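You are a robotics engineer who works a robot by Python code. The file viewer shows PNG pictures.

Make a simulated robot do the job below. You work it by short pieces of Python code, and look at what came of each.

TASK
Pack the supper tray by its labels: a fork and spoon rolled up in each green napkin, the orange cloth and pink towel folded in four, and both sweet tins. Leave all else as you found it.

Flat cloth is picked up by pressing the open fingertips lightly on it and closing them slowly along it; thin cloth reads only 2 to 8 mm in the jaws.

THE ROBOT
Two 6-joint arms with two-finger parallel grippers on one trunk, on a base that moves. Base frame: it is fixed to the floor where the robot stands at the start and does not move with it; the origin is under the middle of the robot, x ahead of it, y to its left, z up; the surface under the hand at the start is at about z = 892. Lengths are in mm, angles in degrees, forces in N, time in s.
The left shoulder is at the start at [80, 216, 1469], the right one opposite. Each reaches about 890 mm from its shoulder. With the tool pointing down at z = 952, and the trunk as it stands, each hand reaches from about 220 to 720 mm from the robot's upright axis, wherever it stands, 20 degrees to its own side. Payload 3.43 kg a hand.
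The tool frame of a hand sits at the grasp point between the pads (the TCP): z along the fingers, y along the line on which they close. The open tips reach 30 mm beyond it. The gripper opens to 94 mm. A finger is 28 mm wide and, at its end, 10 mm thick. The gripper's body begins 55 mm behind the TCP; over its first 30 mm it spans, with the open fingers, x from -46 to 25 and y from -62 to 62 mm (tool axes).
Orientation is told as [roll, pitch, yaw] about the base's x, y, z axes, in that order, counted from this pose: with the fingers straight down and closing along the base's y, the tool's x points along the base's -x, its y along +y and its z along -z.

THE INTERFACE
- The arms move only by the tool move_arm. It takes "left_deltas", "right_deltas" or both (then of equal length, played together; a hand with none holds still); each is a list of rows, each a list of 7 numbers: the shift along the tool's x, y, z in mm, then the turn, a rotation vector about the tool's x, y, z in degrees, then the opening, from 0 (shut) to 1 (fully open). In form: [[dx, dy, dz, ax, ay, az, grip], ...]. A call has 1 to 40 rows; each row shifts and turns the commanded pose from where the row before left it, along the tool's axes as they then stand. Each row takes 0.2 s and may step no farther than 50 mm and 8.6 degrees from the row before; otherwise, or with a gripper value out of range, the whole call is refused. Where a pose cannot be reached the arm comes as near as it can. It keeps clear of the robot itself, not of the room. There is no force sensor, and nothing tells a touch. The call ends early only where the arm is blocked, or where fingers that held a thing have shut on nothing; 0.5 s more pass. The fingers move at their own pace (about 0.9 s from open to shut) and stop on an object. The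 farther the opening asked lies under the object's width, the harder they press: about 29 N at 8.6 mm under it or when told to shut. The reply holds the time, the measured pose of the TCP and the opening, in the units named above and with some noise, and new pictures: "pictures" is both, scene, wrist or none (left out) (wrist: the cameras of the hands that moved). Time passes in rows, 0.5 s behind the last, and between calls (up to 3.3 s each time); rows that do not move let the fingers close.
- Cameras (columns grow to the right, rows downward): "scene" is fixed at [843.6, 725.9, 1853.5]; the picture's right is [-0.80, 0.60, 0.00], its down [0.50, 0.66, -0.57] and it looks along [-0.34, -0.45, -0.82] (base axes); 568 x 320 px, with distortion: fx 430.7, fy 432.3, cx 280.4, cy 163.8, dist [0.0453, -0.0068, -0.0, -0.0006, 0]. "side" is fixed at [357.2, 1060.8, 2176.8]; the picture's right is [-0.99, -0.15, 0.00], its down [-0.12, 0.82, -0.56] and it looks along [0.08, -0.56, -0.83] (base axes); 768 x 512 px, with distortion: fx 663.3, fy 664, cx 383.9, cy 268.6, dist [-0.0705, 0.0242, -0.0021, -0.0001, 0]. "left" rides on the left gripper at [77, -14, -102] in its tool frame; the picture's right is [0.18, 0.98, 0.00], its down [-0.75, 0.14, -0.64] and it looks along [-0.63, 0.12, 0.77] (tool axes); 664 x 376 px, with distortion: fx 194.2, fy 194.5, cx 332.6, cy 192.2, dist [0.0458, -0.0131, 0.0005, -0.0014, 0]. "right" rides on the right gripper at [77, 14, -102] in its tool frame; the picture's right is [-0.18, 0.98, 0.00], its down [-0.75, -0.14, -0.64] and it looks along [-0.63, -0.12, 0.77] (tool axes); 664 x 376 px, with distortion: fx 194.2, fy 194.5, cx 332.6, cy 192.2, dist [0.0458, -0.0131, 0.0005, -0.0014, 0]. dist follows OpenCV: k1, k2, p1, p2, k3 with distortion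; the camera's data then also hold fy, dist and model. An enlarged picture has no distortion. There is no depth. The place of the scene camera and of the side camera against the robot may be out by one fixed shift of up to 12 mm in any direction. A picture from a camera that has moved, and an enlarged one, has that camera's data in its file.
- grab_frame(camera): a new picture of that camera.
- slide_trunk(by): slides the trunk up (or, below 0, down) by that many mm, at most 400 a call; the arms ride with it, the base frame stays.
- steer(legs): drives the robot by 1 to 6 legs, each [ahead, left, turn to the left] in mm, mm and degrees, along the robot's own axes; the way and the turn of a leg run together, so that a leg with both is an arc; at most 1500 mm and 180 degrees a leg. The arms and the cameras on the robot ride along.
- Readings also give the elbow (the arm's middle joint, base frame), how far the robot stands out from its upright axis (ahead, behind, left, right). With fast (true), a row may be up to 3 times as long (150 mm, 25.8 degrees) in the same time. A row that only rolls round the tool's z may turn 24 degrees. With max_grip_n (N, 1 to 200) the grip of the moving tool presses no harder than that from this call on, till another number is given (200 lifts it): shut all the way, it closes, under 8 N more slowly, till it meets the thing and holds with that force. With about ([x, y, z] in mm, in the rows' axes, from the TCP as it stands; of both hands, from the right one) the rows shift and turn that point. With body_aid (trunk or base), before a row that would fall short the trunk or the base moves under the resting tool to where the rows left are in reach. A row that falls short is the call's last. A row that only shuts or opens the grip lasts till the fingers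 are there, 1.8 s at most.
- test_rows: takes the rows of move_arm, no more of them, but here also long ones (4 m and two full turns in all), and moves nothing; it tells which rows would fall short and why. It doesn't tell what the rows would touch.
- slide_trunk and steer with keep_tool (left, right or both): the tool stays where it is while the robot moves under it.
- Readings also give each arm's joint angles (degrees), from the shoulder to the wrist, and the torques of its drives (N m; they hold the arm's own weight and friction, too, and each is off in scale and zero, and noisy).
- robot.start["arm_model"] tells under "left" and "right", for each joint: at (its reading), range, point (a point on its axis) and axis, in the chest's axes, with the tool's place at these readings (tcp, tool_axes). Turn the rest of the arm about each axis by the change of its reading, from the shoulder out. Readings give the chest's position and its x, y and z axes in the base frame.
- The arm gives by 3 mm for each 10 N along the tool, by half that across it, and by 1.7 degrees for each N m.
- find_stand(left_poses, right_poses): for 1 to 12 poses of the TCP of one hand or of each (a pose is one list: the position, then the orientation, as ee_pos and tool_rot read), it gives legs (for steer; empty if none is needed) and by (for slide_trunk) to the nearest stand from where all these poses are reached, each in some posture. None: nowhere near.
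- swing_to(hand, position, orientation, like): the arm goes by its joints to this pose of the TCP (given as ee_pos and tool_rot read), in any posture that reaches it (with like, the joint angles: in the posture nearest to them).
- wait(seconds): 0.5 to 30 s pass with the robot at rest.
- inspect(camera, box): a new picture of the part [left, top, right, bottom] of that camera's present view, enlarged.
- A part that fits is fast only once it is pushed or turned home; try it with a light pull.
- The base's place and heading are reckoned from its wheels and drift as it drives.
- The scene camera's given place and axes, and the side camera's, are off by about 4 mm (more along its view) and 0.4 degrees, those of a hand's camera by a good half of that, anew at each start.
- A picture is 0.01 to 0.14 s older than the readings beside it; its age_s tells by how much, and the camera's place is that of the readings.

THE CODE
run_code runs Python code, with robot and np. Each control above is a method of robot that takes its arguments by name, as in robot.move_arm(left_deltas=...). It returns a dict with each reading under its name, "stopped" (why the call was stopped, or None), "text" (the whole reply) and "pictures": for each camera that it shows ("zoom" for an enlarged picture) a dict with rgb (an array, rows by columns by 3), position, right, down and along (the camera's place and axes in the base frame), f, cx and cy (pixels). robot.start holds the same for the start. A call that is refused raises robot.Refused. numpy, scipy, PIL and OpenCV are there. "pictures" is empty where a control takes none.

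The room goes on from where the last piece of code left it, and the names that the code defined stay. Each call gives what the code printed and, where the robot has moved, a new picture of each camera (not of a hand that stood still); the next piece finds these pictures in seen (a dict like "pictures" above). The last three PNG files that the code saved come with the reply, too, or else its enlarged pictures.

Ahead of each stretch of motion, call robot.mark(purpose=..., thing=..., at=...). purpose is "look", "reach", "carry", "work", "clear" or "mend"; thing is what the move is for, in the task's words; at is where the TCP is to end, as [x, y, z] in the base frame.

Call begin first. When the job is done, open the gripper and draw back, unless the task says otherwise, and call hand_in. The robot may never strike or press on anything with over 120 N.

Request:
begin()

```text
The code runs in /workdir/runs/start0.
time_s: 0.0
left_ee_pos: [425.0, 454.0, 1015.6]
left_tool_rot: [0.0, 0.0, 0.0]
left_finger_gap: 94.1
left_joint angles: [34.7, 12.5, 0.0, 101.9, 0.0, -114.4, -34.6]
left_joint torques: [-0.23, 11.09, -1.18, 5.95, 0.1, -0.06, -0.05]
left_elbow: [174.0, 281.0, 1122.9]
right_ee_pos: [548.4, 12.7, 1048.1]
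right_tool_rot: [0.0, 0.0, 0.0]
right_finger_gap: 94.1
right_joint angles: [-26.0, 29.7, 0.0, 81.6, 0.0, -111.3, 26.0]
right_joint torques: [0.23, 17.77, -0.11, 6.82, -0.01, -0.08, 0.01]
right_elbow: [270.0, -123.0, 1172.0]
trunk travel left (down, up): [-800.0, 40.0]
robot x, y, heading: [0.4, -0.2, 0.0]
stands out: [600.0, 330.0, 520.0, 310.0]
chest position: [0.3, 0.1, 1468.9]
chest axes: [[1.0, 0.0, -0.0002], [0.0, 1.0, -0.0001], [0.0002, 0.0001, 1.0]]
at 0 s; pictures: scene, right, left, side
```

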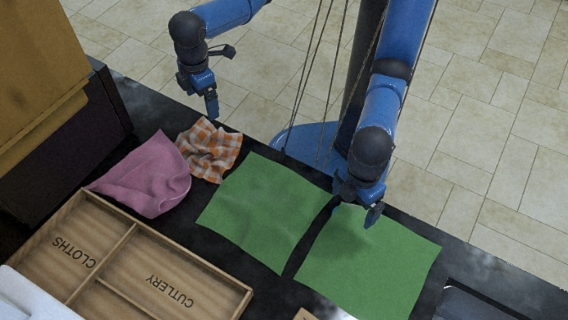

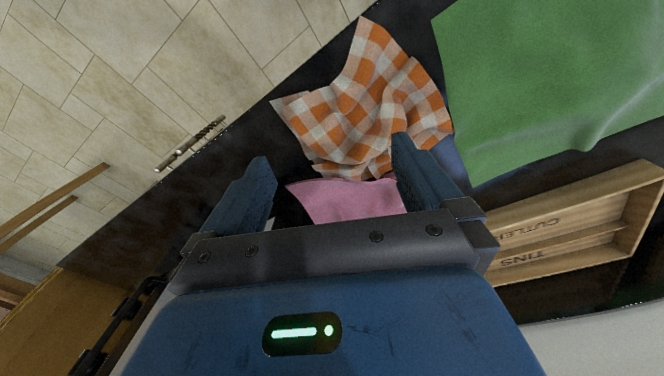

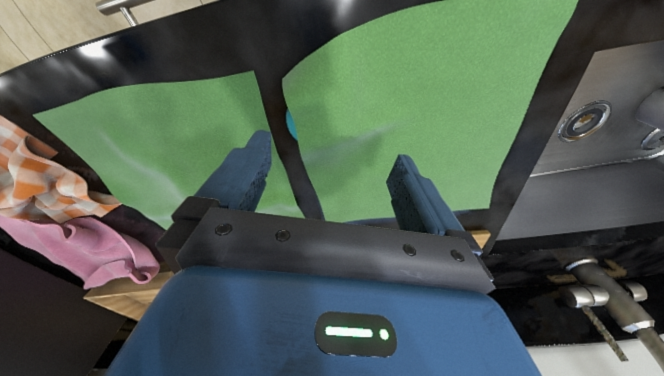

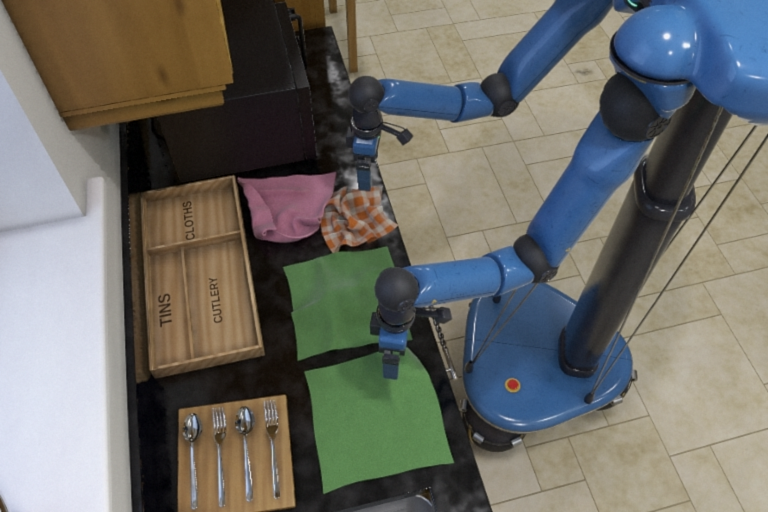

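```python
import json
from PIL import Image
print(robot.start.keys())
print(robot.start['text'])
print(robot.start['arm_model'])
for c in ['scene','side','left','right']:
    p=robot.start['pictures'][c]
    print(c,{k:v for k,v in p.items() if k!='rgb'})
r=robot.inspect(camera='side',box=[120,150,480,512])
print(r['text'])
r=robot.inspect(camera='scene',box=[150,100,460,320])
print(r['text'])
r=robot.inspect(camera='left',box=[200,30,450,230])
```

```text
dict_keys(['stopped', 'text', 'time_s', 'left_ee_pos', 'left_tool_rot', 'left_finger_gap', 'left_joint angles', 'left_joint torques', 'left_elbow', 'right_ee_pos', 'right_tool_rot', 'right_finger_gap', 'right_joint angles', 'right_joint torques', 'right_elbow', 'trunk travel left (down, up)', 'robot x, y, heading', 'stands out', 'chest position', 'chest axes', 'pictures', 'arm_model'])
time_s: 0.0
left_ee_pos: [425.0, 454.0, 1015.6]
left_tool_rot: [0.0, 0.0, 0.0]
left_finger_gap: 94.1
left_joint angles: [34.7, 12.5, 0.0, 101.9, 0.0, -114.4, -34.6]
left_joint torques: [-0.23, 11.09, -1.18, 5.95, 0.1, -0.06, -0.05]
left_elbow: [174.0, 281.0, 1122.9]
right_ee_pos: [548.4, 12.7, 1048.1]
right_tool_rot: [0.0, 0.0, 0.0]
right_finger_gap: 94.1
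right_joint angles: [-26.0, 29.7, 0.0, 81.6, 0.0, -111.3, 26.0]
right_joint torques: [0.23, 17.77, -0.11, 6.82, -0.01, -0.08, 0.01]
right_elbow: [270.0, -123.0, 1172.0]
trunk travel left (down, up): [-800.0, 40.0]
robot x, y, heading: [0.4, -0.2, 0.0]
stands out: [600.0, 330.0, 520.0, 310.0]
chest position: [0.3, 0.1, 1468.9]
chest axes: [[1.0, 0.0, -0.0002], [0.0, 1.0, -0.0001], [0.0002, 0.0001, 1.0]]
{'left': {'at': [34.65, 12.51, 0.0, 101.93, 0.01, -114.43, -34.62], 'range': [[-107.0, 107.0], [-66.0, 124.0], [0.0, 0.0], [2.0, 147.0], [-164.0, 164.0], [-115.0, 115.0], [-172.0, 172.0]], 'point': [[79.6, 215.5, 102.1], [79.7, 215.5, 0.2], [99.1, 228.9, -105.9], [174.0, 280.7, -345.5], [262.7, 342.0, -337.2], [424.4, 453.8, -247.8], [424.5, 453.8, -317.8]], 'axis': [[-0.0002, -0.0001, 1.0], [0.5686, -0.8226, 0.0], [0.0, 0.0, 0.0], [0.5686, -0.8226, 0.0], [-0.7488, -0.5176, -0.414], [0.5685, -0.8227, 0.0002], [-0.0005, -0.0001, 1.0]], 'slides': [False, False, False, False, False, False, False], 'tcp': [424.5, 453.8, -452.8], 'tool_axes': [[-1.0, -0.0005, -0.0005], [-0.0005, 1.0, 0.0001], [0.0005, 0.0001, -1.0]]}, 'right': {'at': [-26.0, 29.67, 0.0, 81.65, 0.0, -111.33, 25.98], 'range': [[-107.0, 107.0], [-66.0, 124.0], [0.0, 0.0], [2.0, 147.0], [-164.0, 164.0], [-115.0, 115.0], [-172.0, 172.0]], 'point': [[79.6, -215.8, 102.1], [79.7, -215.8, 0.2], [128.1, -192.2, -94.3], [269.9, -123.0, -296.4], [367.1, -75.6, -293.9], [547.9, 12.5, -215.3], [547.9, 12.5, -285.3]], 'axis': [[0.0002, 0.0001, -1.0], [0.4383, -0.8988, 0.0], [0.0, 0.0, 0.0], [0.4383, -0.8988, 0.0], [0.8373, 0.4083, 0.3637], [0.4383, -0.8988, 0.0001], [0.0001, -0.0001, -1.0]], 'slides': [False, False, False, False, False, False, False], 'tcp': [547.9, 12.5, -420.3], 'tool_axes': [[-1.0, -0.0003, -0.0001], [-0.0003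, 1.0, -0.0001], [0.0001, -0.0001, -1.0]]}}
scene {'position': array([ 843.6,  725.9, 1853.5]), 'right': array([-0.7985,  0.602 ,  0.    ]), 'down': array([ 0.4964,  0.6585, -0.5656]), 'along': array([-0.3405, -0.4516, -0.8247]), 'f': 430.7, 'cx': 280.4, 'cy': 163.8, 'fy': 432.3, 'dist': array([ 0.0453, -0.0068, -0.    , -0.0006,  0.    ]), 'model': 'radial', 'age_s': 0.093}
side {'position': array([ 357.2, 1060.8, 2176.8]), 'right': array([-0.9888, -0.1495,  0.    ]), 'down': array([-0.1234,  0.8162, -0.5645]), 'along': array([ 0.0844, -0.5582, -0.8254]), 'f': 663.3, 'cx': 383.9, 'cy': 268.6, 'fy': 664.0, 'dist': array([-0.0705,  0.0242, -0.0021, -0.0001,  0.    ]), 'model': 'radial', 'age_s': 0.1}
left {'position': array([ 347.4,  440.7, 1118.3]), 'right': array([-0.184 ,  0.9829, -0.001 ]), 'down': array([0.7536, 0.1417, 0.6419]), 'along': array([ 0.6311,  0.1173, -0.7668]), 'f': 194.2, 'cx': 332.6, 'cy': 192.2, 'fy': 194.5, 'dist': array([ 0.0458, -0.0131,  0.0005, -0.0014,  0.    ]), 'model': 'radial', 'age_s': 0.077}
right {'position': array([ 471.1,   25.8, 1150.7]), 'right': array([ 0.1845,  0.9829, -0.0012]), 'down': array([ 0.7538, -0.1407,  0.6418]), 'along': array([ 0.6307, -0.1194, -0.7668]), 'f': 194.2, 'cx': 332.6, 'cy': 192.2, 'fy': 194.5, 'dist': array([ 0.0458, -0.0131,  0.0005, -0.0014,  0.    ]), 'model': 'radial', 'age_s': 0.094}
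1.39 times; it has an f, cx and cy of its own
1.46 times; it has an f, cx and cy of its own
at 0 s; pictures: 002_zoom.png, 003_zoom.png, 004_zoom.png
```

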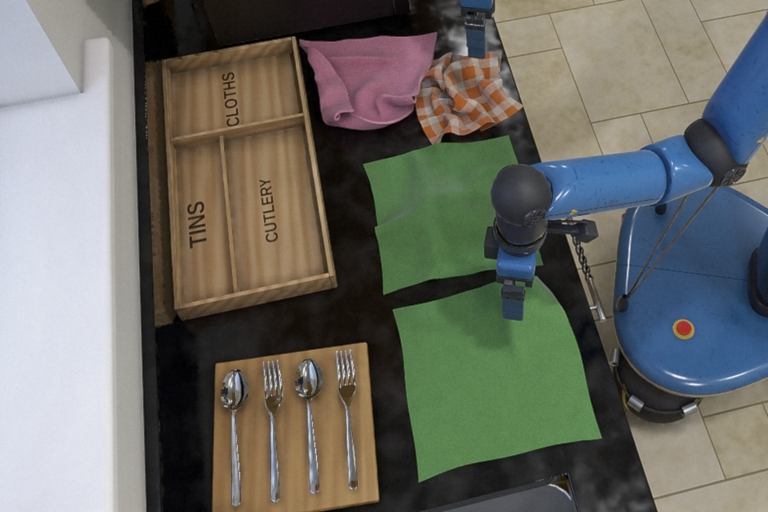

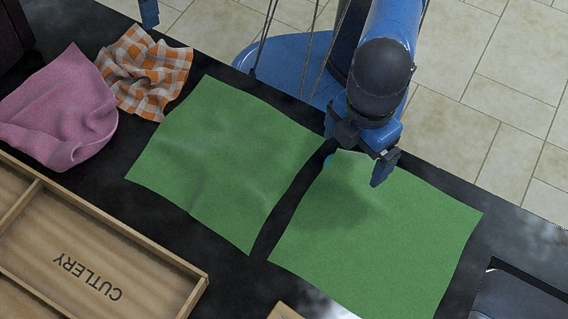

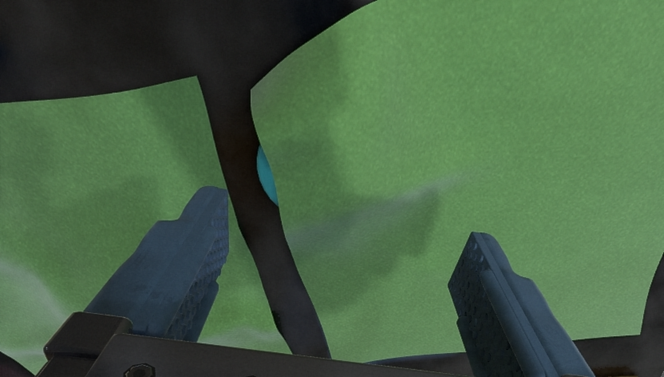

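```python
import cv2
from scipy.spatial.transform import Rotation as Rot
def ray(p,u,v):
    K=np.array([[p['f'],0,p['cx']],[0,p.get('fy',p['f']),p['cy']],[0,0,1.]])
    d=p.get('dist',None)
    if d is None: d=np.zeros(5)
    n=cv2.undistortPointsIter(np.array([[[u,v]]],float),K,np.array(d,float),None,None,(3,50,1e-9))[0,0]
    r=np.array(p['right'])*n[0]+np.array(p['down'])*n[1]+np.array(p['along'])
    return np.array(p['position'],float),r/np.linalg.norm(r)
def hit(p,u,v,z=892):
    o,r=ray(p,u,v); return o+r*(z-o[2])/r[2]
def proj(p,P):
    P=np.atleast_2d(np.array(P,float))-np.array(p['position'])
    c=np.stack([P@np.array(p['right']),P@np.array(p['down']),P@np.array(p['along'])],1)
    K=np.array([[p['f'],0,p['cx']],[0,p.get('fy',p['f']),p['cy']],[0,0,1.]])
    d=p.get('dist',None)
    if d is None: d=np.zeros(5)
    return cv2.projectPoints(c,np.zeros(3),np.zeros(3),K,np.array(d,float))[0][:,0]
def tri(obs):
    A=np.zeros((3,3));b=np.zeros(3)
    rs=[]
    for p,u,v in obs:
        o,r=ray(p,u,v);M=np.eye(3)-np.outer(r,r);A+=M;b+=M@o;rs.append((o,M))
    X=np.linalg.solve(A,b)
    return X,[round(float(np.linalg.norm(M@(X-o))),1) for o,M in rs]
def ortho(p,x0,x1,y0,y1,z=892,s=1.5,grid=50,name=None):
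    # picture: up=+x, left=+y
    xs=np.arange(x1,x0,-1/s);ys=np.arange(y1,y0,-1/s)
    X,Y=np.meshgrid(xs,ys,indexing='ij')
    P=np.stack([X.ravel(),Y.ravel(),np.full(X.size,z)],1)-np.array(p['position'])
    c=np.stack([P@np.array(p['right']),P@np.array(p['down']),P@np.array(p['along'])],1)
    a=c[:,0]/c[:,2];b=c[:,1]/c[:,2]
    d=p.get('dist',None)
    if d is None: d=np.zeros(5)
    r2=a*a+b*b;k=1+d[0]*r2+d[1]*r2*r2+d[4]*r2**3
    a2=a*k+2*d[2]*a*b+d[3]*(r2+2*a*a);b2=b*k+d[2]*(r2+2*b*b)+2*d[3]*a*b
    u=p['f']*a2+p['cx'];v=p.get('fy',p['f'])*b2+p['cy']
    bad=(c[:,2]<=0)|(r2>4)
    u[bad]=-10;v[bad]=-10
    im=cv2.remap(np.ascontiguousarray(p['rgb']),u.reshape(X.shape).astype('f4'),v.reshape(X.shape).astype('f4'),cv2.INTER_CUBIC)
    if grid:
        ov=im.copy()
        for x in range(int(np.ceil(x0/grid))*grid,int(x1),grid):
            r=int(round((x1-x)*s));cv2.line(ov,(0,r),(im.shape[1],r),(255,255,0),1)
        for y in range(int(np.ceil(y0/grid))*grid,int(y1),grid):
            cc=int(round((y1-y)*s));cv2.line(ov,(cc,0),(cc,im.shape[0]),(255,255,0),1)
        im=cv2.addWeighted(ov,0.3,im,0.7,0)
        for x in range(int(np.ceil(x0/grid))*grid,int(x1),grid):
            r=int(round((x1-x)*s));cv2.putText(im,str(x),(2,r-2),0,0.4,(255,255,0),1)
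        for y in range(int(np.ceil(y0/grid))*grid,int(y1),grid):
            cc=int(round((y1-y)*s));cv2.putText(im,str(y),(cc+2,12),0,0.4,(255,255,0),1)
    if name: Image.fromarray(im).save(name)
    return im
S0=robot.start['pictures']
ortho(S0['side'],250,1000,-250,750,s=1.2,name='o_side.png')
ortho(S0['scene'],250,1000,-250,750,s=1.2,name='o_scene.png')
r=robot.inspect(camera='side',box=[225,160,405,280]);zs=r['pictures']['zoom'];print({k:v for k,v in zs.items() if k!='rgb'})
Image.fromarray(zs['rgb']).save('z1.png')
```

```text
{'position': array([ 357.2, 1060.8, 2176.8]), 'right': array([-0.9888, -0.1495,  0.    ]), 'down': array([-0.1234,  0.8162, -0.5645]), 'along': array([ 0.0844, -0.5582, -0.8254]), 'f': 2816.1, 'cx': 678.1, 'cy': 462.5, 'age_s': 0.1}
at 0 s; pictures: o_side.png, o_scene.png, z1.png
```

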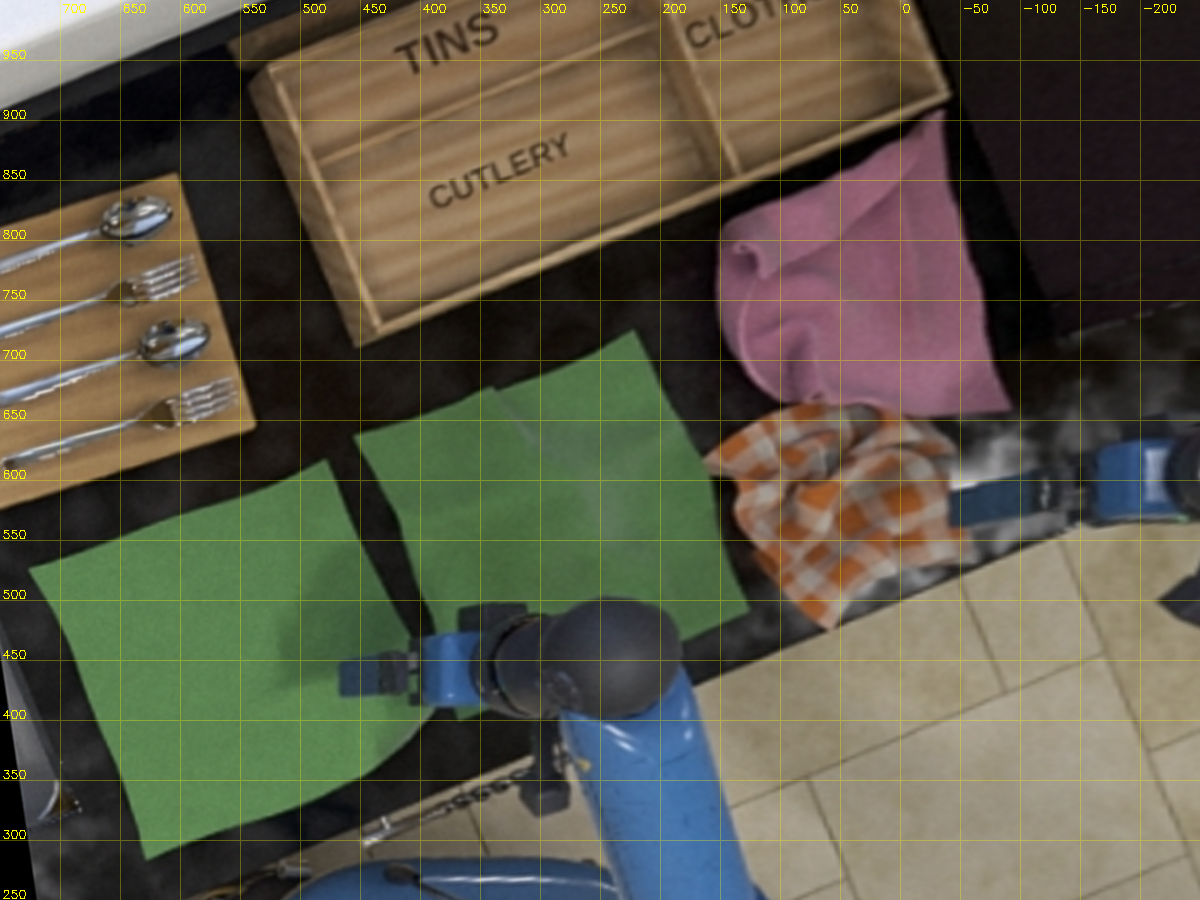

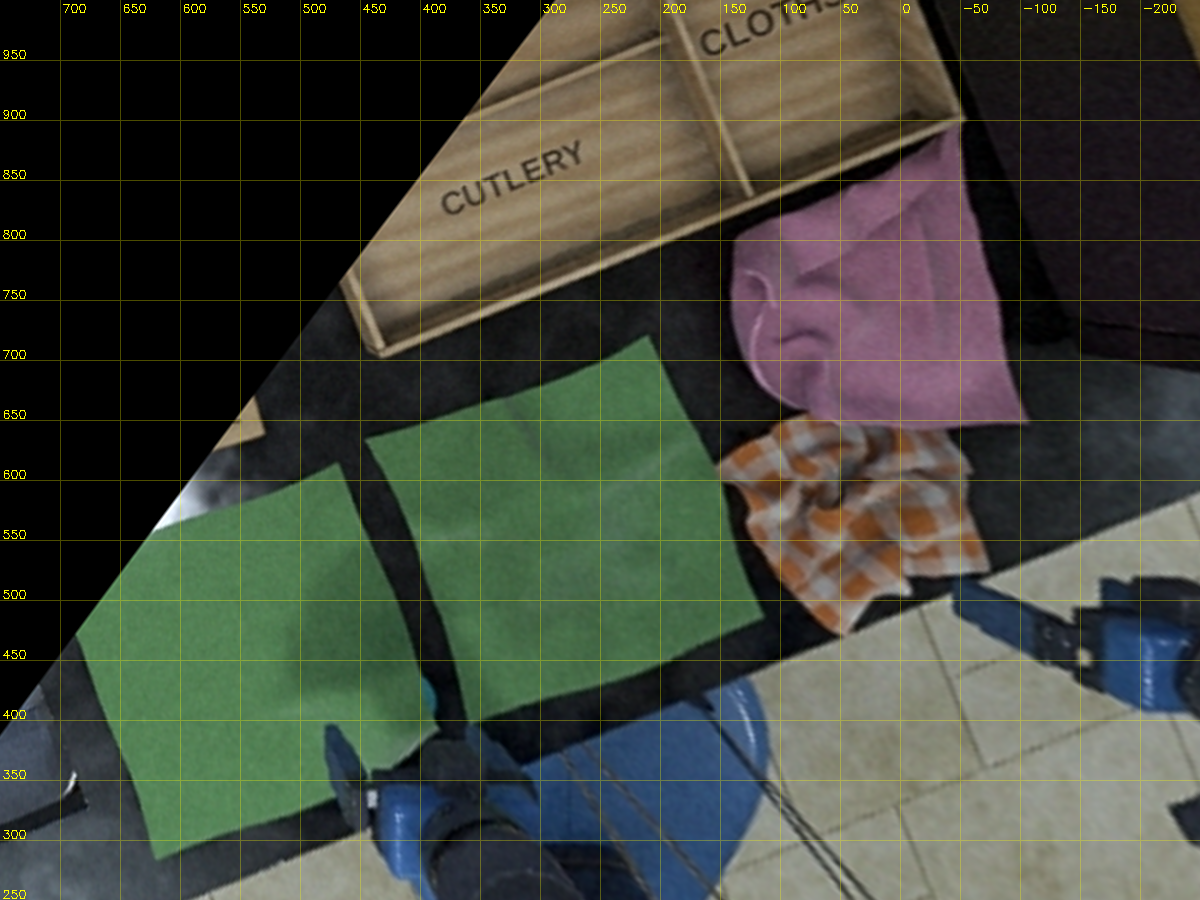

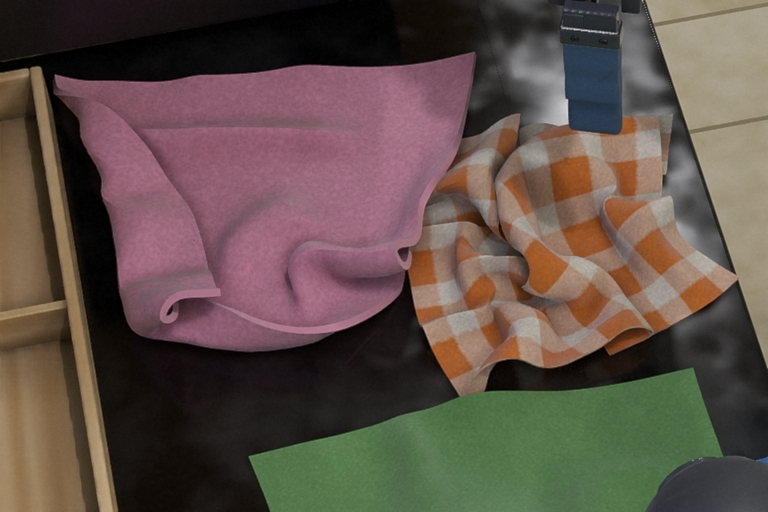

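```python
r=robot.inspect(camera='side',box=[270,230,450,370]);z2=r['pictures']['zoom'];Image.fromarray(z2['rgb']).save('z2.png')
r=robot.inspect(camera='scene',box=[185,140,365,290]);z3=r['pictures']['zoom'];Image.fromarray(z3['rgb']).save('z3.png')
r=robot.inspect(camera='right',box=[380,0,664,200]);z4=r['pictures']['zoom'];Image.fromarray(z4['rgb']).save('z4.png')
```

```text
at 0 s; pictures: z2.png, z3.png, z4.png
```

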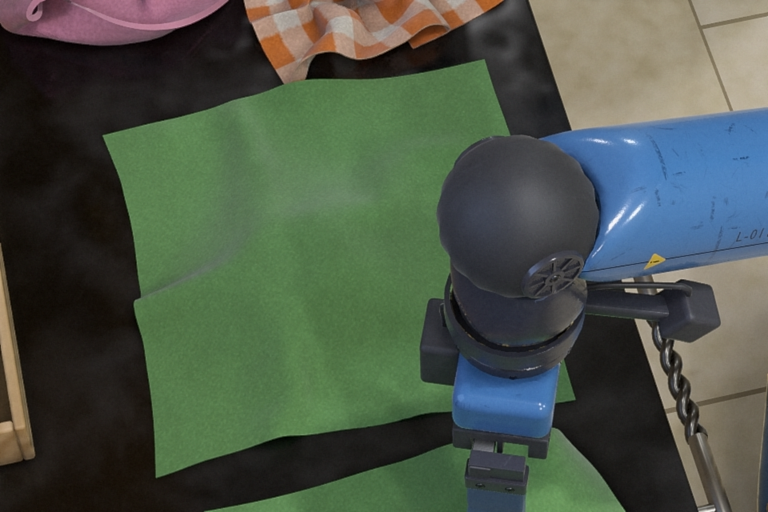

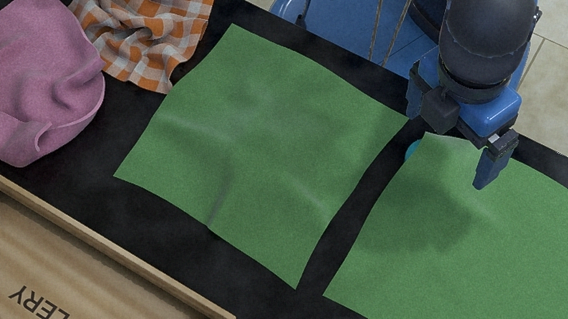

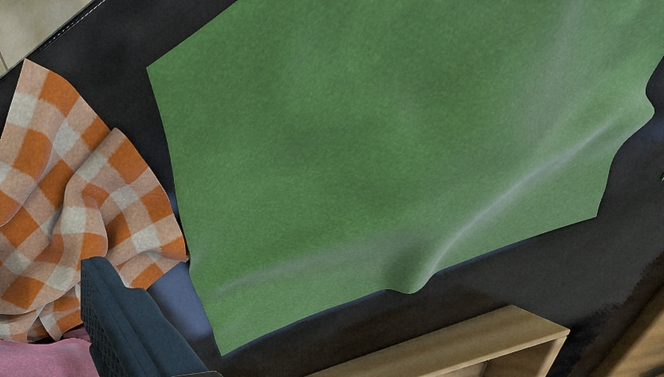

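```python
r=robot.inspect(camera='scene',box=[80,105,260,225]);z5=r['pictures']['zoom'];Image.fromarray(z5['rgb']).save('z5.png')
r=robot.inspect(camera='right',box=[240,0,500,230]);z6=r['pictures']['zoom'];Image.fromarray(z6['rgb']).save('z6.png')
r=robot.inspect(camera='left',box=[0,50,330,320]);z7=r['pictures']['zoom'];Image.fromarray(z7['rgb']).save('z7.png')
```

```text
at 0 s; pictures: z5.png, z6.png, z7.png
```

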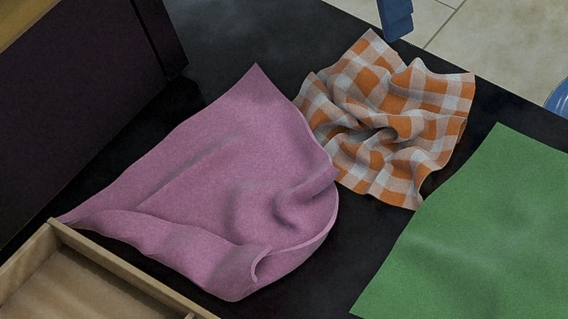

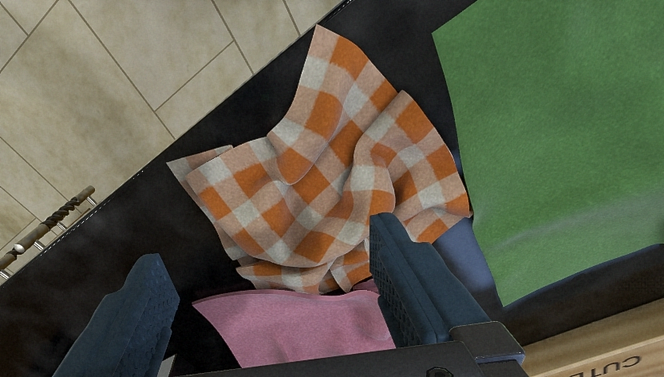

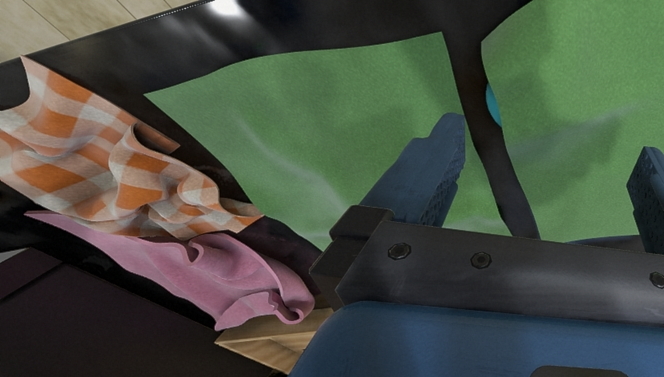

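```python
sd=S0['side'];sc=S0['scene']
TH=22.0
def Rz(a):
    a=np.radians(a);return np.array([[np.cos(a),-np.sin(a),0],[np.sin(a),np.cos(a),0],[0,0,1]])
RC=Rz(TH)
def toC(P): return np.array(P,float)@RC
def toB(P): return np.array(P,float)@RC.T
def camC(p):
    q=dict(p)
    for k in ['position','right','down','along']: q[k]=toC(p[k])
    return q
ortho(camC(sd),330,1150,-450,800,s=1.1,name='o_side.png')
ortho(camC(sc),330,1150,-450,800,s=1.1,name='o_scene.png')
np.set_printoptions(precision=1,suppress=True)
# common points
pts={'napR_FR':((104,135),(113,177)),'napR_FL':((157,477),(296,289)),'napR_NR':((485,60),(232,24)),'napR_NL':((576,400),(408,117))}
for k,(a,b) in pts.items():
    print(k,tri([(camC(z2),*a),(camC(z3),*b)]),hit(camC(z2),*a),hit(camC(z3),*b))
print(hit(camC(z4),147,68),hit(camC(z4),221,356),hit(camC(z4),597,216))
print(hit(camC(z7),143,94),hit(camC(z7),442,32))
```

```text
napR_FR (array([752.1, -67.7, 893.1]), [4.1, 4.1]) [754.3 -64.3 892. ] [748.9 -71.9 892. ]
napR_FL (array([757.4, 181. , 891.3]), [4.3, 4.3]) [760.2 185.  892. ] [754.4 177.9 892. ]
napR_NR (array([499.3, -69.1, 893.7]), [4.3, 4.3]) [501.4 -65.7 892. ] [495.  -73.9 892. ]
napR_NL (array([504.2, 186.9, 889.2]), [4.7, 4.7]) [507.7 192.6 892. ] [501.9 183.8 892. ]
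[496.1 -69.6 892. ] [747.9 -67.1 892. ] [753.  181.4 892. ]
[497.7 -63.  892. ] [505.3 195.5 892. ]
at 0 s; pictures: o_side.png, o_scene.png
```

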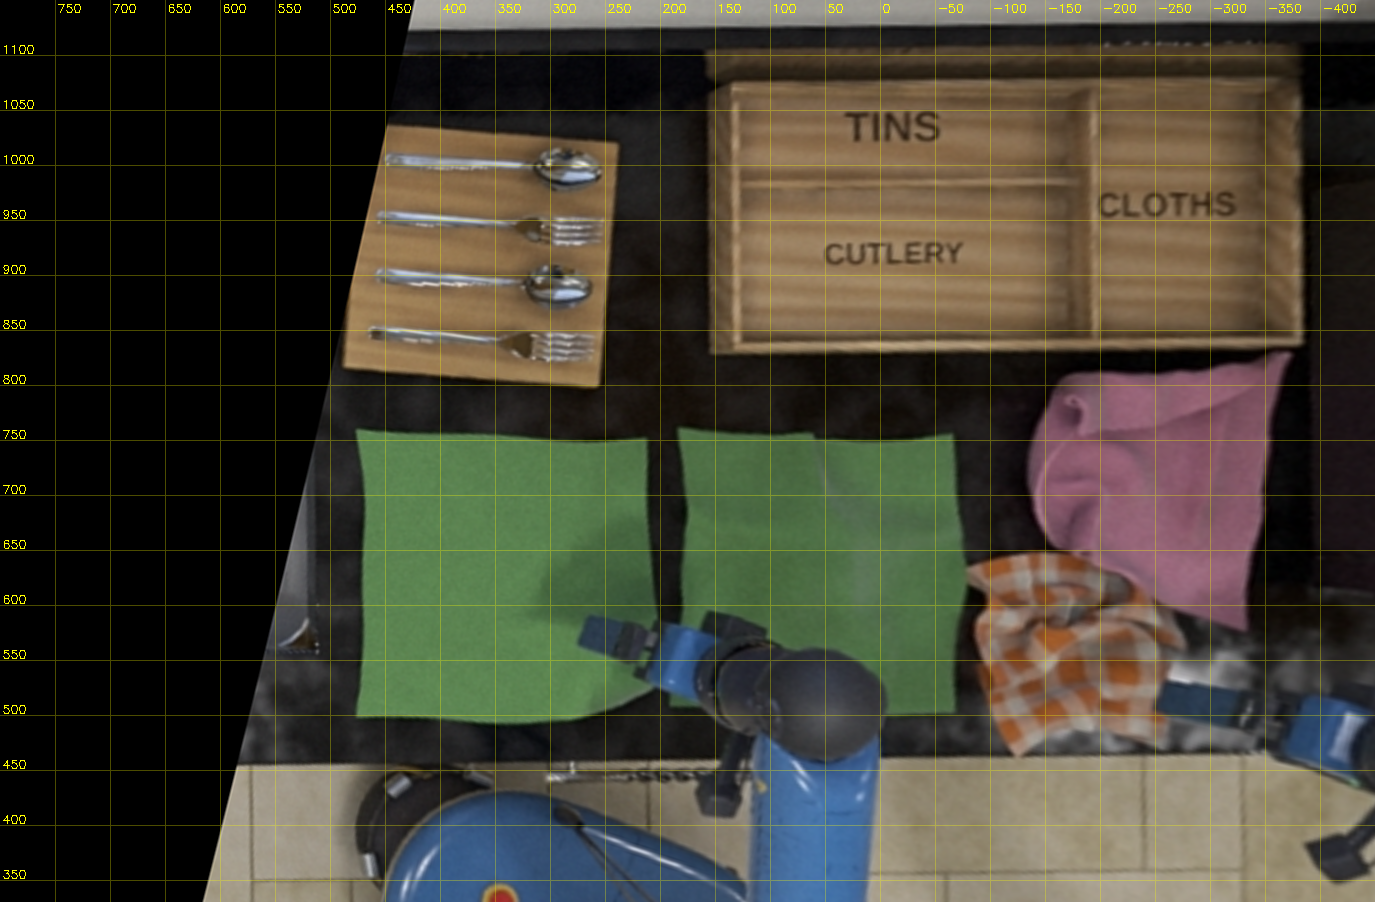

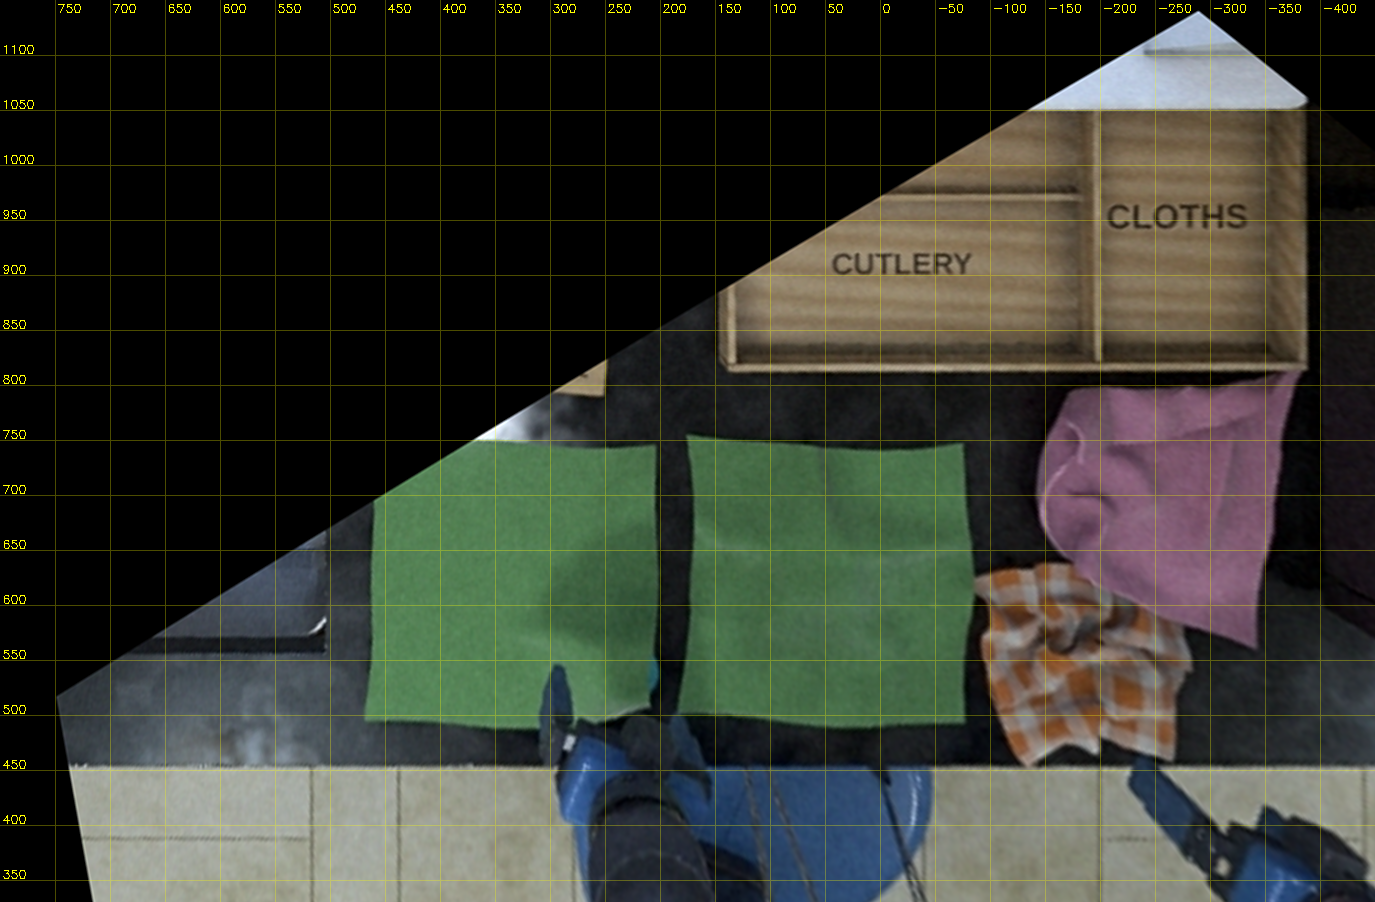

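```python
r=robot.inspect(camera='side',box=[440,260,660,470]);zb=r['pictures']['zoom'];Image.fromarray(zb['rgb']).save('z1.png')
r=robot.inspect(camera='side',box=[110,160,290,390]);zt=r['pictures']['zoom'];Image.fromarray(zt['rgb']).save('z2.png')
r=robot.inspect(camera='side',box=[170,385,310,512]);zc=r['pictures']['zoom'];Image.fromarray(zc['rgb']).save('z3.png')
print('cab',tri([(camC(sd),232,83),(camC(sc),93,72)]))
print('tray near-right top',tri([(camC(sd),235,176),(camC(sc),82,187)]))
print('tray near-left top',tri([(camC(sd),263,347),(camC(sc),253,290)]))
print('mw',tri([(camC(sd),317,158),(camC(sc),138,132)]),tri([(camC(sd),310,88),(camC(sc),107,66)]))
print(camC(sd)['position'],camC(sc)['position'])
AM=robot.start['arm_model']
def fk(h,q,full=False):
    m=AM[h];R=np.eye(3);t=np.zeros(3);pts=[];axs=[]
    for i in range(7):
        a=np.array(m['axis'][i]);p=np.array(m['point'][i])
        pts.append(R@p+t);axs.append(R@a)
        if np.linalg.norm(a)<.5: continue
        Ri=Rot.from_rotvec(a/np.linalg.norm(a)*np.radians(q[i]-m['at'][i])).as_matrix()
        t=R@(p-Ri@p)+t;R=R@Ri
    P=R@np.array(m['tcp'])+t;Rt=R@np.array(m['tool_axes']).T
    return (P,Rt,np.array(pts),np.array(axs)) if full else (P,Rt)
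for h in ['left','right']:
    best=0
    for e in range(2,40,2):
        q=np.array(AM[h]['at']);q[3]=e
        P,Rt,pts,axs=fk(h,q,True);print(e,round(np.linalg.norm(pts[5]-pts[1])),end='; ')
    print()
```

```text
cab (array([ 776.2, -148.2, 1375.8]), [1.4, 1.4])
tray near-right top (array([ 829.2, -344. ,  936.2]), [5.8, 5.8])
tray near-left top (array([824.6, 150.7, 924.6]), [3.0, 3.0])
mw (array([ 618.3, -359.6,  924.7]), [0.3, 0.3]) (array([ 613.9, -373.3, 1148.3]), [3.7, 3.7])
[ 728.6  849.7 2176.8] [1054.1  357.  1853.5]
2 681; 4 682; 6 683; 8 683; 10 684; 12 684; 14 684; 16 684; 18 683; 20 682; 22 682; 24 680; 26 679; 28 678; 30 676; 32 674; 34 672; 36 670; 38 667; 
2 681; 4 682; 6 683; 8 684; 10 684; 12 684; 14 684; 16 684; 18 683; 20 683; 22 682; 24 681; 26 679; 28 678; 30 676; 32 674; 34 672; 36 670; 38 667;
at 0 s; pictures: z1.png, z2.png, z3.png
```

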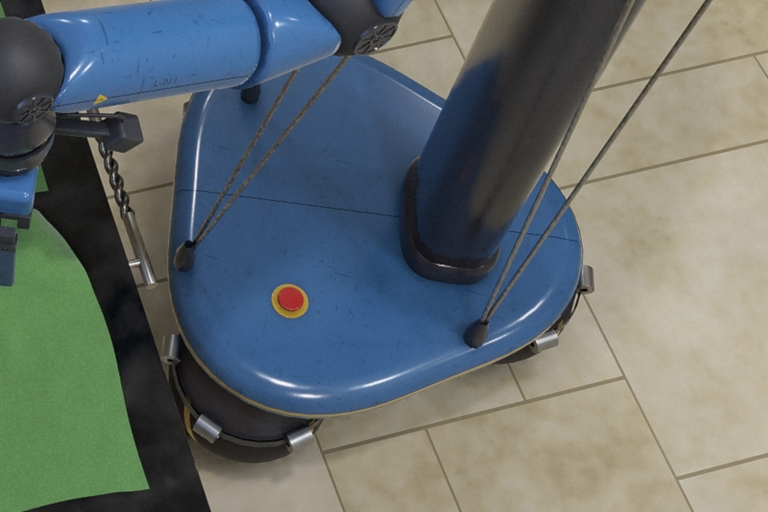

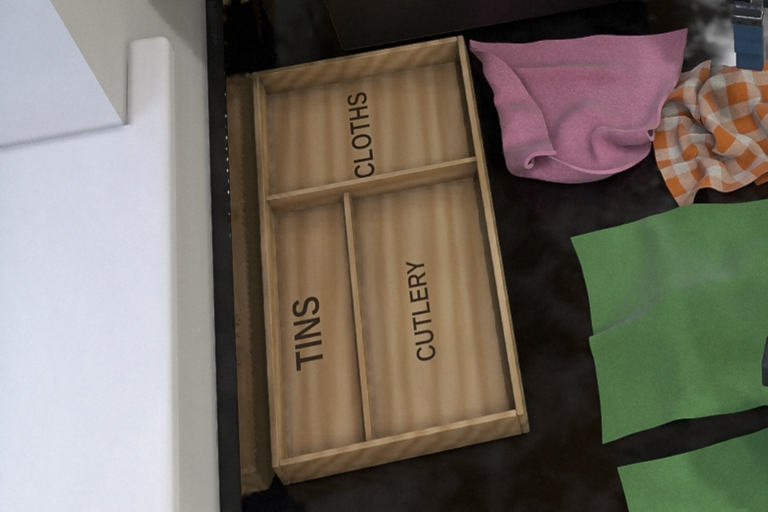

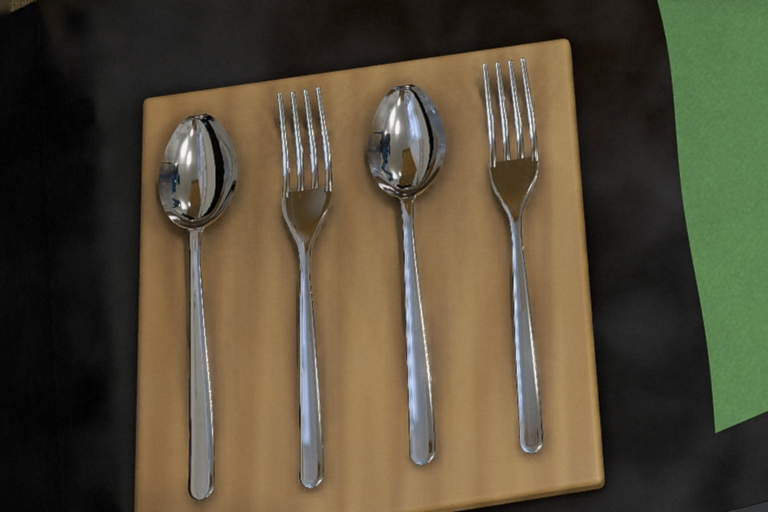

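```python
for z in [200,250,300,350]:
    print(z,hit(zb,185,190,z),hit(zb,575,238,z))
print('outline z=250')
for uv in [(190,100),(174,190),(170,270),(180,330),(215,380),(290,412),(360,410),(480,365),(570,300),(582,260),(540,180),(370,58)]:
    print(uv,hit(zb,*uv,250))
for uv in [(165,350),(205,432),(300,440),(590,280)]: print('wheel',hit(zb,*uv,130))
print('handle',[hit(camC(zb),150,285,z) for z in (760,800,840)])
print('handle tri',tri([(camC(zb),148,283),(camC(S0['left']),98,6)]))
ztC=camC(zt)
print('tray bottom left corners',hit(ztC,529,431),hit(ztC,286,485))
for z in [925,930,935]:
    print(z,[hit(ztC,*uv,z) for uv in [(524,414),(274,466),(254,73),(464,36),(346,193),(368,440),(474,158),(270,198)]])
zcC=camC(zc)
print('board',[hit(zcC,*uv,z) for uv,z in [((604,487),892),((603,481),902),((569,39),902),((144,98),902)]])
for n,a,b,c in [('fork1',(531,453),(505,60),(516,230)),('spoon1',(423,464),(404,85),(408,210)),('fork2',(312,488),(300,90),(305,260)),('spoon2',(202,499),(200,114),(196,240))]:
    print(n,hit(zcC,*a,905),hit(zcC,*b,912),hit(zcC,*c,910))
```

```text
200 [231.1 -33.5 200. ] [-306.9  -39.2  200. ]
250 [234.3  -5.8 250. ] [-290.1  -11.4  250. ]
300 [237.5  21.8 300. ] [-273.3   16.4  300. ]
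350 [240.7  49.5 350. ] [-256.5   44.3  350. ]
outline z=250
(190, 100) [ 238.5 -151.4  250. ]
(174, 190) [249.2  -3.6 250. ]
(170, 270) [244.7 117.1 250. ]
(180, 330) [224.9 200.3 250. ]
(215, 380) [175.4 261.6 250. ]
(290, 412) [ 79.2 289.8 250. ]
(360, 410) [ -7.9 274.  250. ]
(480, 365) [-158.9  190.7  250. ]
(570, 300) [-278.2   81.6  250. ]
(582, 260) [-297.4   20.4  250. ]
(540, 180) [-247.7  -94.4  250. ]
(370, 58) [ -13.8 -261.6  250. ]
wheel [234.6 179.  130. ]
wheel [172.3 286.4 130. ]
wheel [ 47.2 278.5 130. ]
wheel [-347.3  -14.6  130. ]
handle [array([415.6, 248.1, 760. ]), array([424.4, 265.1, 800. ]), array([433.3, 282.1, 840. ])]
handle tri (array([ 555.7,  523.6, 1413. ]), [4.8, 4.8])
tray bottom left corners [828.6 154.8 892. ] [1062.7  158.1  892. ]
925 [array([828.3, 153.4, 925. ]), array([1064.3,  153.5,  925. ]), array([1068.6, -347.4,  925. ]), array([ 831.8, -348.6,  925. ]), array([ 978.2, -153.2,  925. ]), array([976.3, 146.6, 925. ]), array([ 840.4, -168.7,  925. ]), array([1057.1, -165.3,  925. ])]
930 [array([827.9, 156.2, 930. ]), array([1063. ,  156.3,  930. ]), array([1067.2, -342.6,  930. ]), array([ 831.4, -343.8,  930. ]), array([ 977.2, -149.2,  930. ]), array([975.3, 149.4, 930. ]), array([ 840. , -164.6,  930. ]), array([1055.8, -161.2,  930. ])]
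935 [array([827.5, 158.9, 935. ]), array([1061.6,  159.1,  935. ]), array([1065.9, -337.9,  935. ]), array([ 831., -339.,  935.]), array([ 976.2, -145.2,  935. ]), array([974.4, 152.2, 935. ]), array([ 839.5, -160.5,  935. ]), array([1054.5, -157.2,  935. ])]
board [array([816.1, 490.5, 892. ]), array([815.4, 490.5, 902. ]), array([797.3, 262.2, 902. ]), array([1017.1,  243.6,  902. ])]
fork1 [846.7 470.4 905. ] [830.9 270.7 912. ] [838.1 361.6 910. ]
spoon1 [897.7 463.5 905. ] [883.6 272.4 912. ] [889.5 338.7 910. ]
fork2 [950.4 462.4 905. ] [936.2 262.6 912. ] [942.4 352.5 910. ]
spoon2 [1001.7  455.4  905. ] [987.4 263.9 912. ] [994.5 329.6 910. ]
at 0 s; pictures: none, as the robot has not moved
```

```python
def enh(im,lo=None,hi=None,sig=2.0,mask=None):
    g=cv2.GaussianBlur(im.astype('f4').mean(2),(0,0),sig)
    m=(im[...,1].astype(int)-im[...,0]>15)&(im[...,1].astype(int)-im[...,2]>15)
    lo,hi=np.percentile(g[m],[2,99])
    return (np.clip((g-lo)/(hi-lo),0,1)*255).astype('u1')
a=ortho(camC(z2),470,790,-100,220,z=900,s=1.8,grid=0)
b=ortho(camC(z3),470,790,-100,220,z=900,s=1.8,grid=0)
c=ortho(camC(z4),470,790,-100,220,z=900,s=1.8,grid=0)
d=ortho(camC(z7),470,790,-100,220,z=900,s=1.8,grid=0)
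Image.fromarray(np.vstack([np.hstack([enh(a),enh(b)]),np.hstack([enh(c),enh(d)])])).save('z1.png')
r=robot.inspect(camera='left',box=[20,40,300,240]);zz=r['pictures']['zoom'];Image.fromarray(enh(zz['rgb'])).save('z2.png')
r=robot.inspect(camera='scene',box=[310,185,400,245]);z8=r['pictures']['zoom'];Image.fromarray(z8['rgb']).save('z3.png')
```

```text
at 0 s; pictures: z1.png, z2.png, z3.png
```

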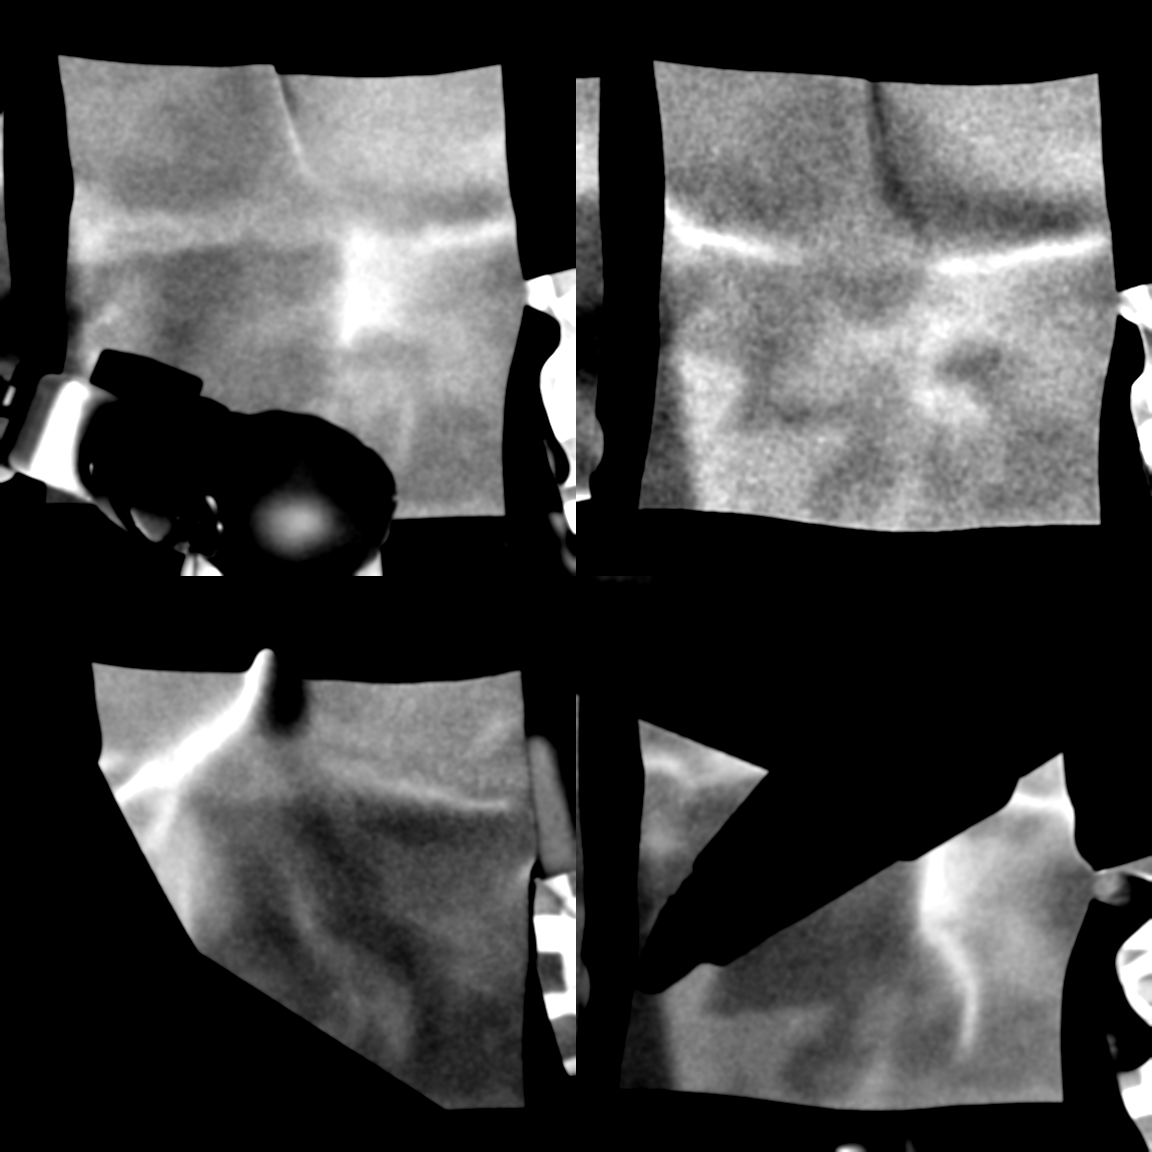

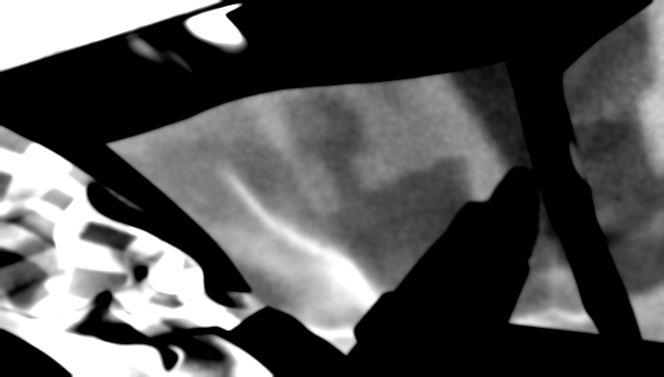

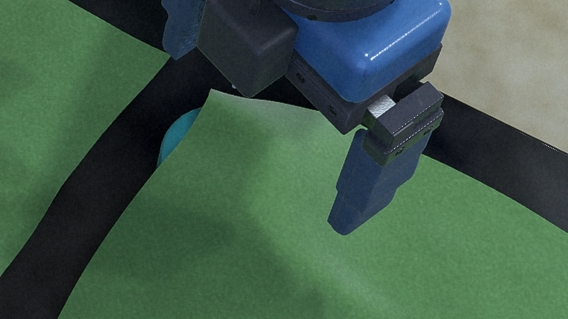

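```python
def offC(p,d):
    q=camC(p);q['position']=q['position']+np.array(d,float);return q
DS=[-5,-1,0];DC=[0,6,0]
print('napL corner',tri([(offC(z8,DC),211,89),(camC(z7),482,42)]))
print('tin edge',[hit(offC(z8,DC),*uv,892) for uv in [(157,166),(165,135),(198,108)]],[hit(camC(z7),*uv,892) for uv in [(488,83),(486,100),(501,127)]])
print('ridge far',tri([(offC(z2,DS),135,300),(camC(z4),412,293)]))
print('pink NR',tri([(offC(zs,DS),475,53),(offC(z5,DC),255,63),(camC(z6),192,301)]))
print('pink FR',tri([(offC(zs,DS),55,76),(offC(z5,DC),55,219)]))
print('pink c3',tri([(offC(zs,DS),219,293),(offC(z5,DC),270,248)]))
print('pink c4',tri([(offC(zs,DS),403,255),(offC(z5,DC),337,172)]))
print('or c1',tri([(offC(zs,DS),738,279),(offC(z5,DC),474,73),(camC(z6),317,24)]))
print('or c2',tri([(offC(zs,DS),468,397),(offC(z5,DC),417,210),(camC(z6),472,217)]))
print('or c3',tri([(offC(zs,DS),672,114),(offC(z5,DC),370,28),(camC(z6),167,162)]))
print('or c4',tri([(offC(zs,DS),520,114),(offC(z5,DC),291,101)]))
r=robot.inspect(camera='side',box=[232,165,352,250]);z9=r['pictures']['zoom'];Image.fromarray(z9['rgb']).save('z1.png')
r=robot.inspect(camera='side',box=[305,178,405,258]);z10=r['pictures']['zoom'];Image.fromarray(z10['rgb']).save('z2.png')
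```

```text
napL corner (array([515.3, 220.9, 901.8]), [2.7, 2.7])
tin edge [array([559. , 213.4, 892. ]), array([542.5, 209.2, 892. ]), array([521.5, 216. , 892. ])] [array([545. , 215.6, 892. ]), array([557.5, 209.4, 892. ]), array([582.8, 214.1, 892. ])]
ridge far (array([748.4,  68.5, 902.6]), [0.7, 0.7])
pink NR (array([ 569.4, -324. ,  901.2]), [2.4, 3.3, 2.3])
pink FR (array([ 821. , -355.9,  912.5]), [2.6, 2.6])
pink c3 (array([ 748.4, -146.1,  939.2]), [1.2, 1.2])
pink c4 (array([ 645. , -152.2,  931.2]), [1.6, 1.6])
or c1 (array([ 454.6, -125.1,  891.5]), [1.9, 2.0, 1.0])
or c2 (array([625.9, -74.7, 896.8]), [1.6, 0.7, 1.1])
or c3 (array([ 463.4, -253.8,  896.1]), [2.4, 1.9, 0.6])
or c4 (array([ 550.8, -312.1,  839.5]), [8.3, 8.3])
at 0 s; pictures: z1.png, z2.png
```

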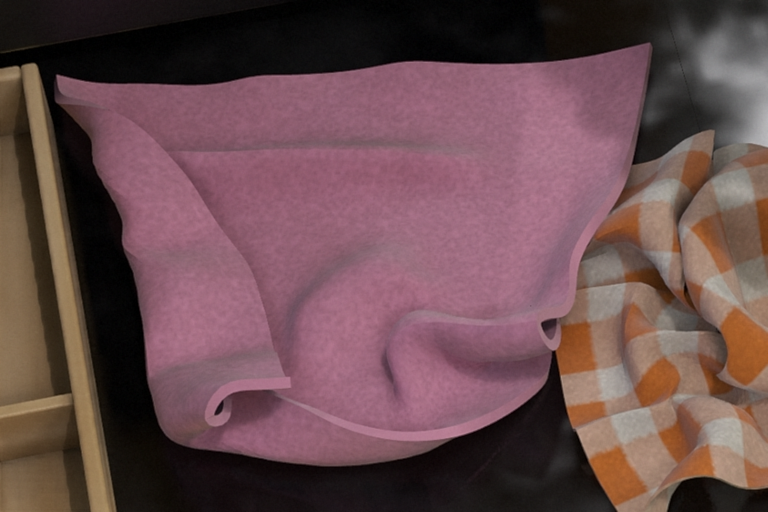

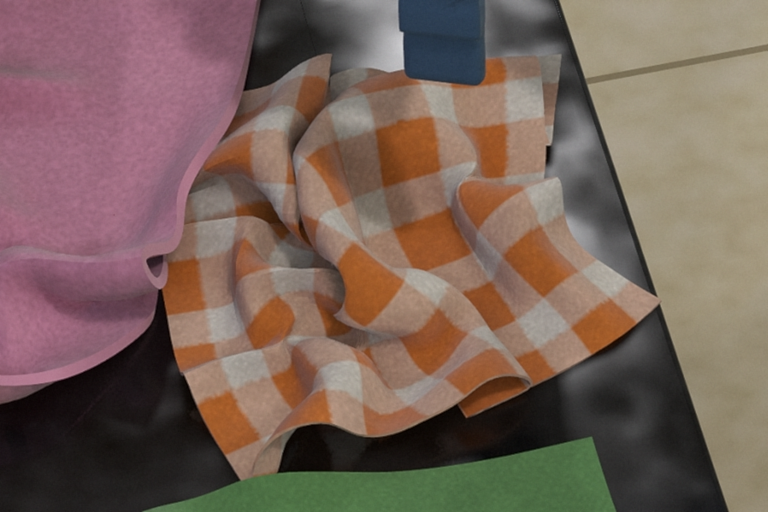

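```python
r=robot.inspect(camera='right',box=[120,60,300,200]);zh=r['pictures']['zoom'];Image.fromarray(zh['rgb']).save('z1.png')
r=robot.inspect(camera='left',box=[40,0,220,100]);zh2=r['pictures']['zoom'];Image.fromarray(zh2['rgb']).save('z2.png')
r=robot.inspect(camera='side',box=[400,290,520,410]);zh3=r['pictures']['zoom'];Image.fromarray(zh3['rgb']).save('z3.png')
print(camC(S0['right'])['position'],camC(S0['left'])['position'])
for uv in [(156,171),(223,118),(185,150)]:
    print([hit(camC(S0['right']),*uv,z) for z in (830,600,300)])
print([hit(camC(S0['left']),100,8,z) for z in (830,600,300)])
```

```text
[ 446.5 -152.6 1150.7] [ 487.2  278.5 1118.3]
[array([ 444.9, -554.7,  830. ]), array([ 443.9, -843.1,  600. ]), array([  442.4, -1219.2,   300. ])]
[array([ 446.3, -362.3,  830. ]), array([ 446.3, -512.7,  600. ]), array([ 446.2, -708.9,  300. ])]
[array([ 447.7, -466.7,  830. ]), array([ 448.5, -692. ,  600. ]), array([ 449.6, -985.9,  300. ])]
[array([426.8,  40.3, 830. ]), array([ 378.6, -149.7,  600. ]), array([ 315.7, -397.6,  300. ])]
at 0 s; pictures: z1.png, z2.png, z3.png
```

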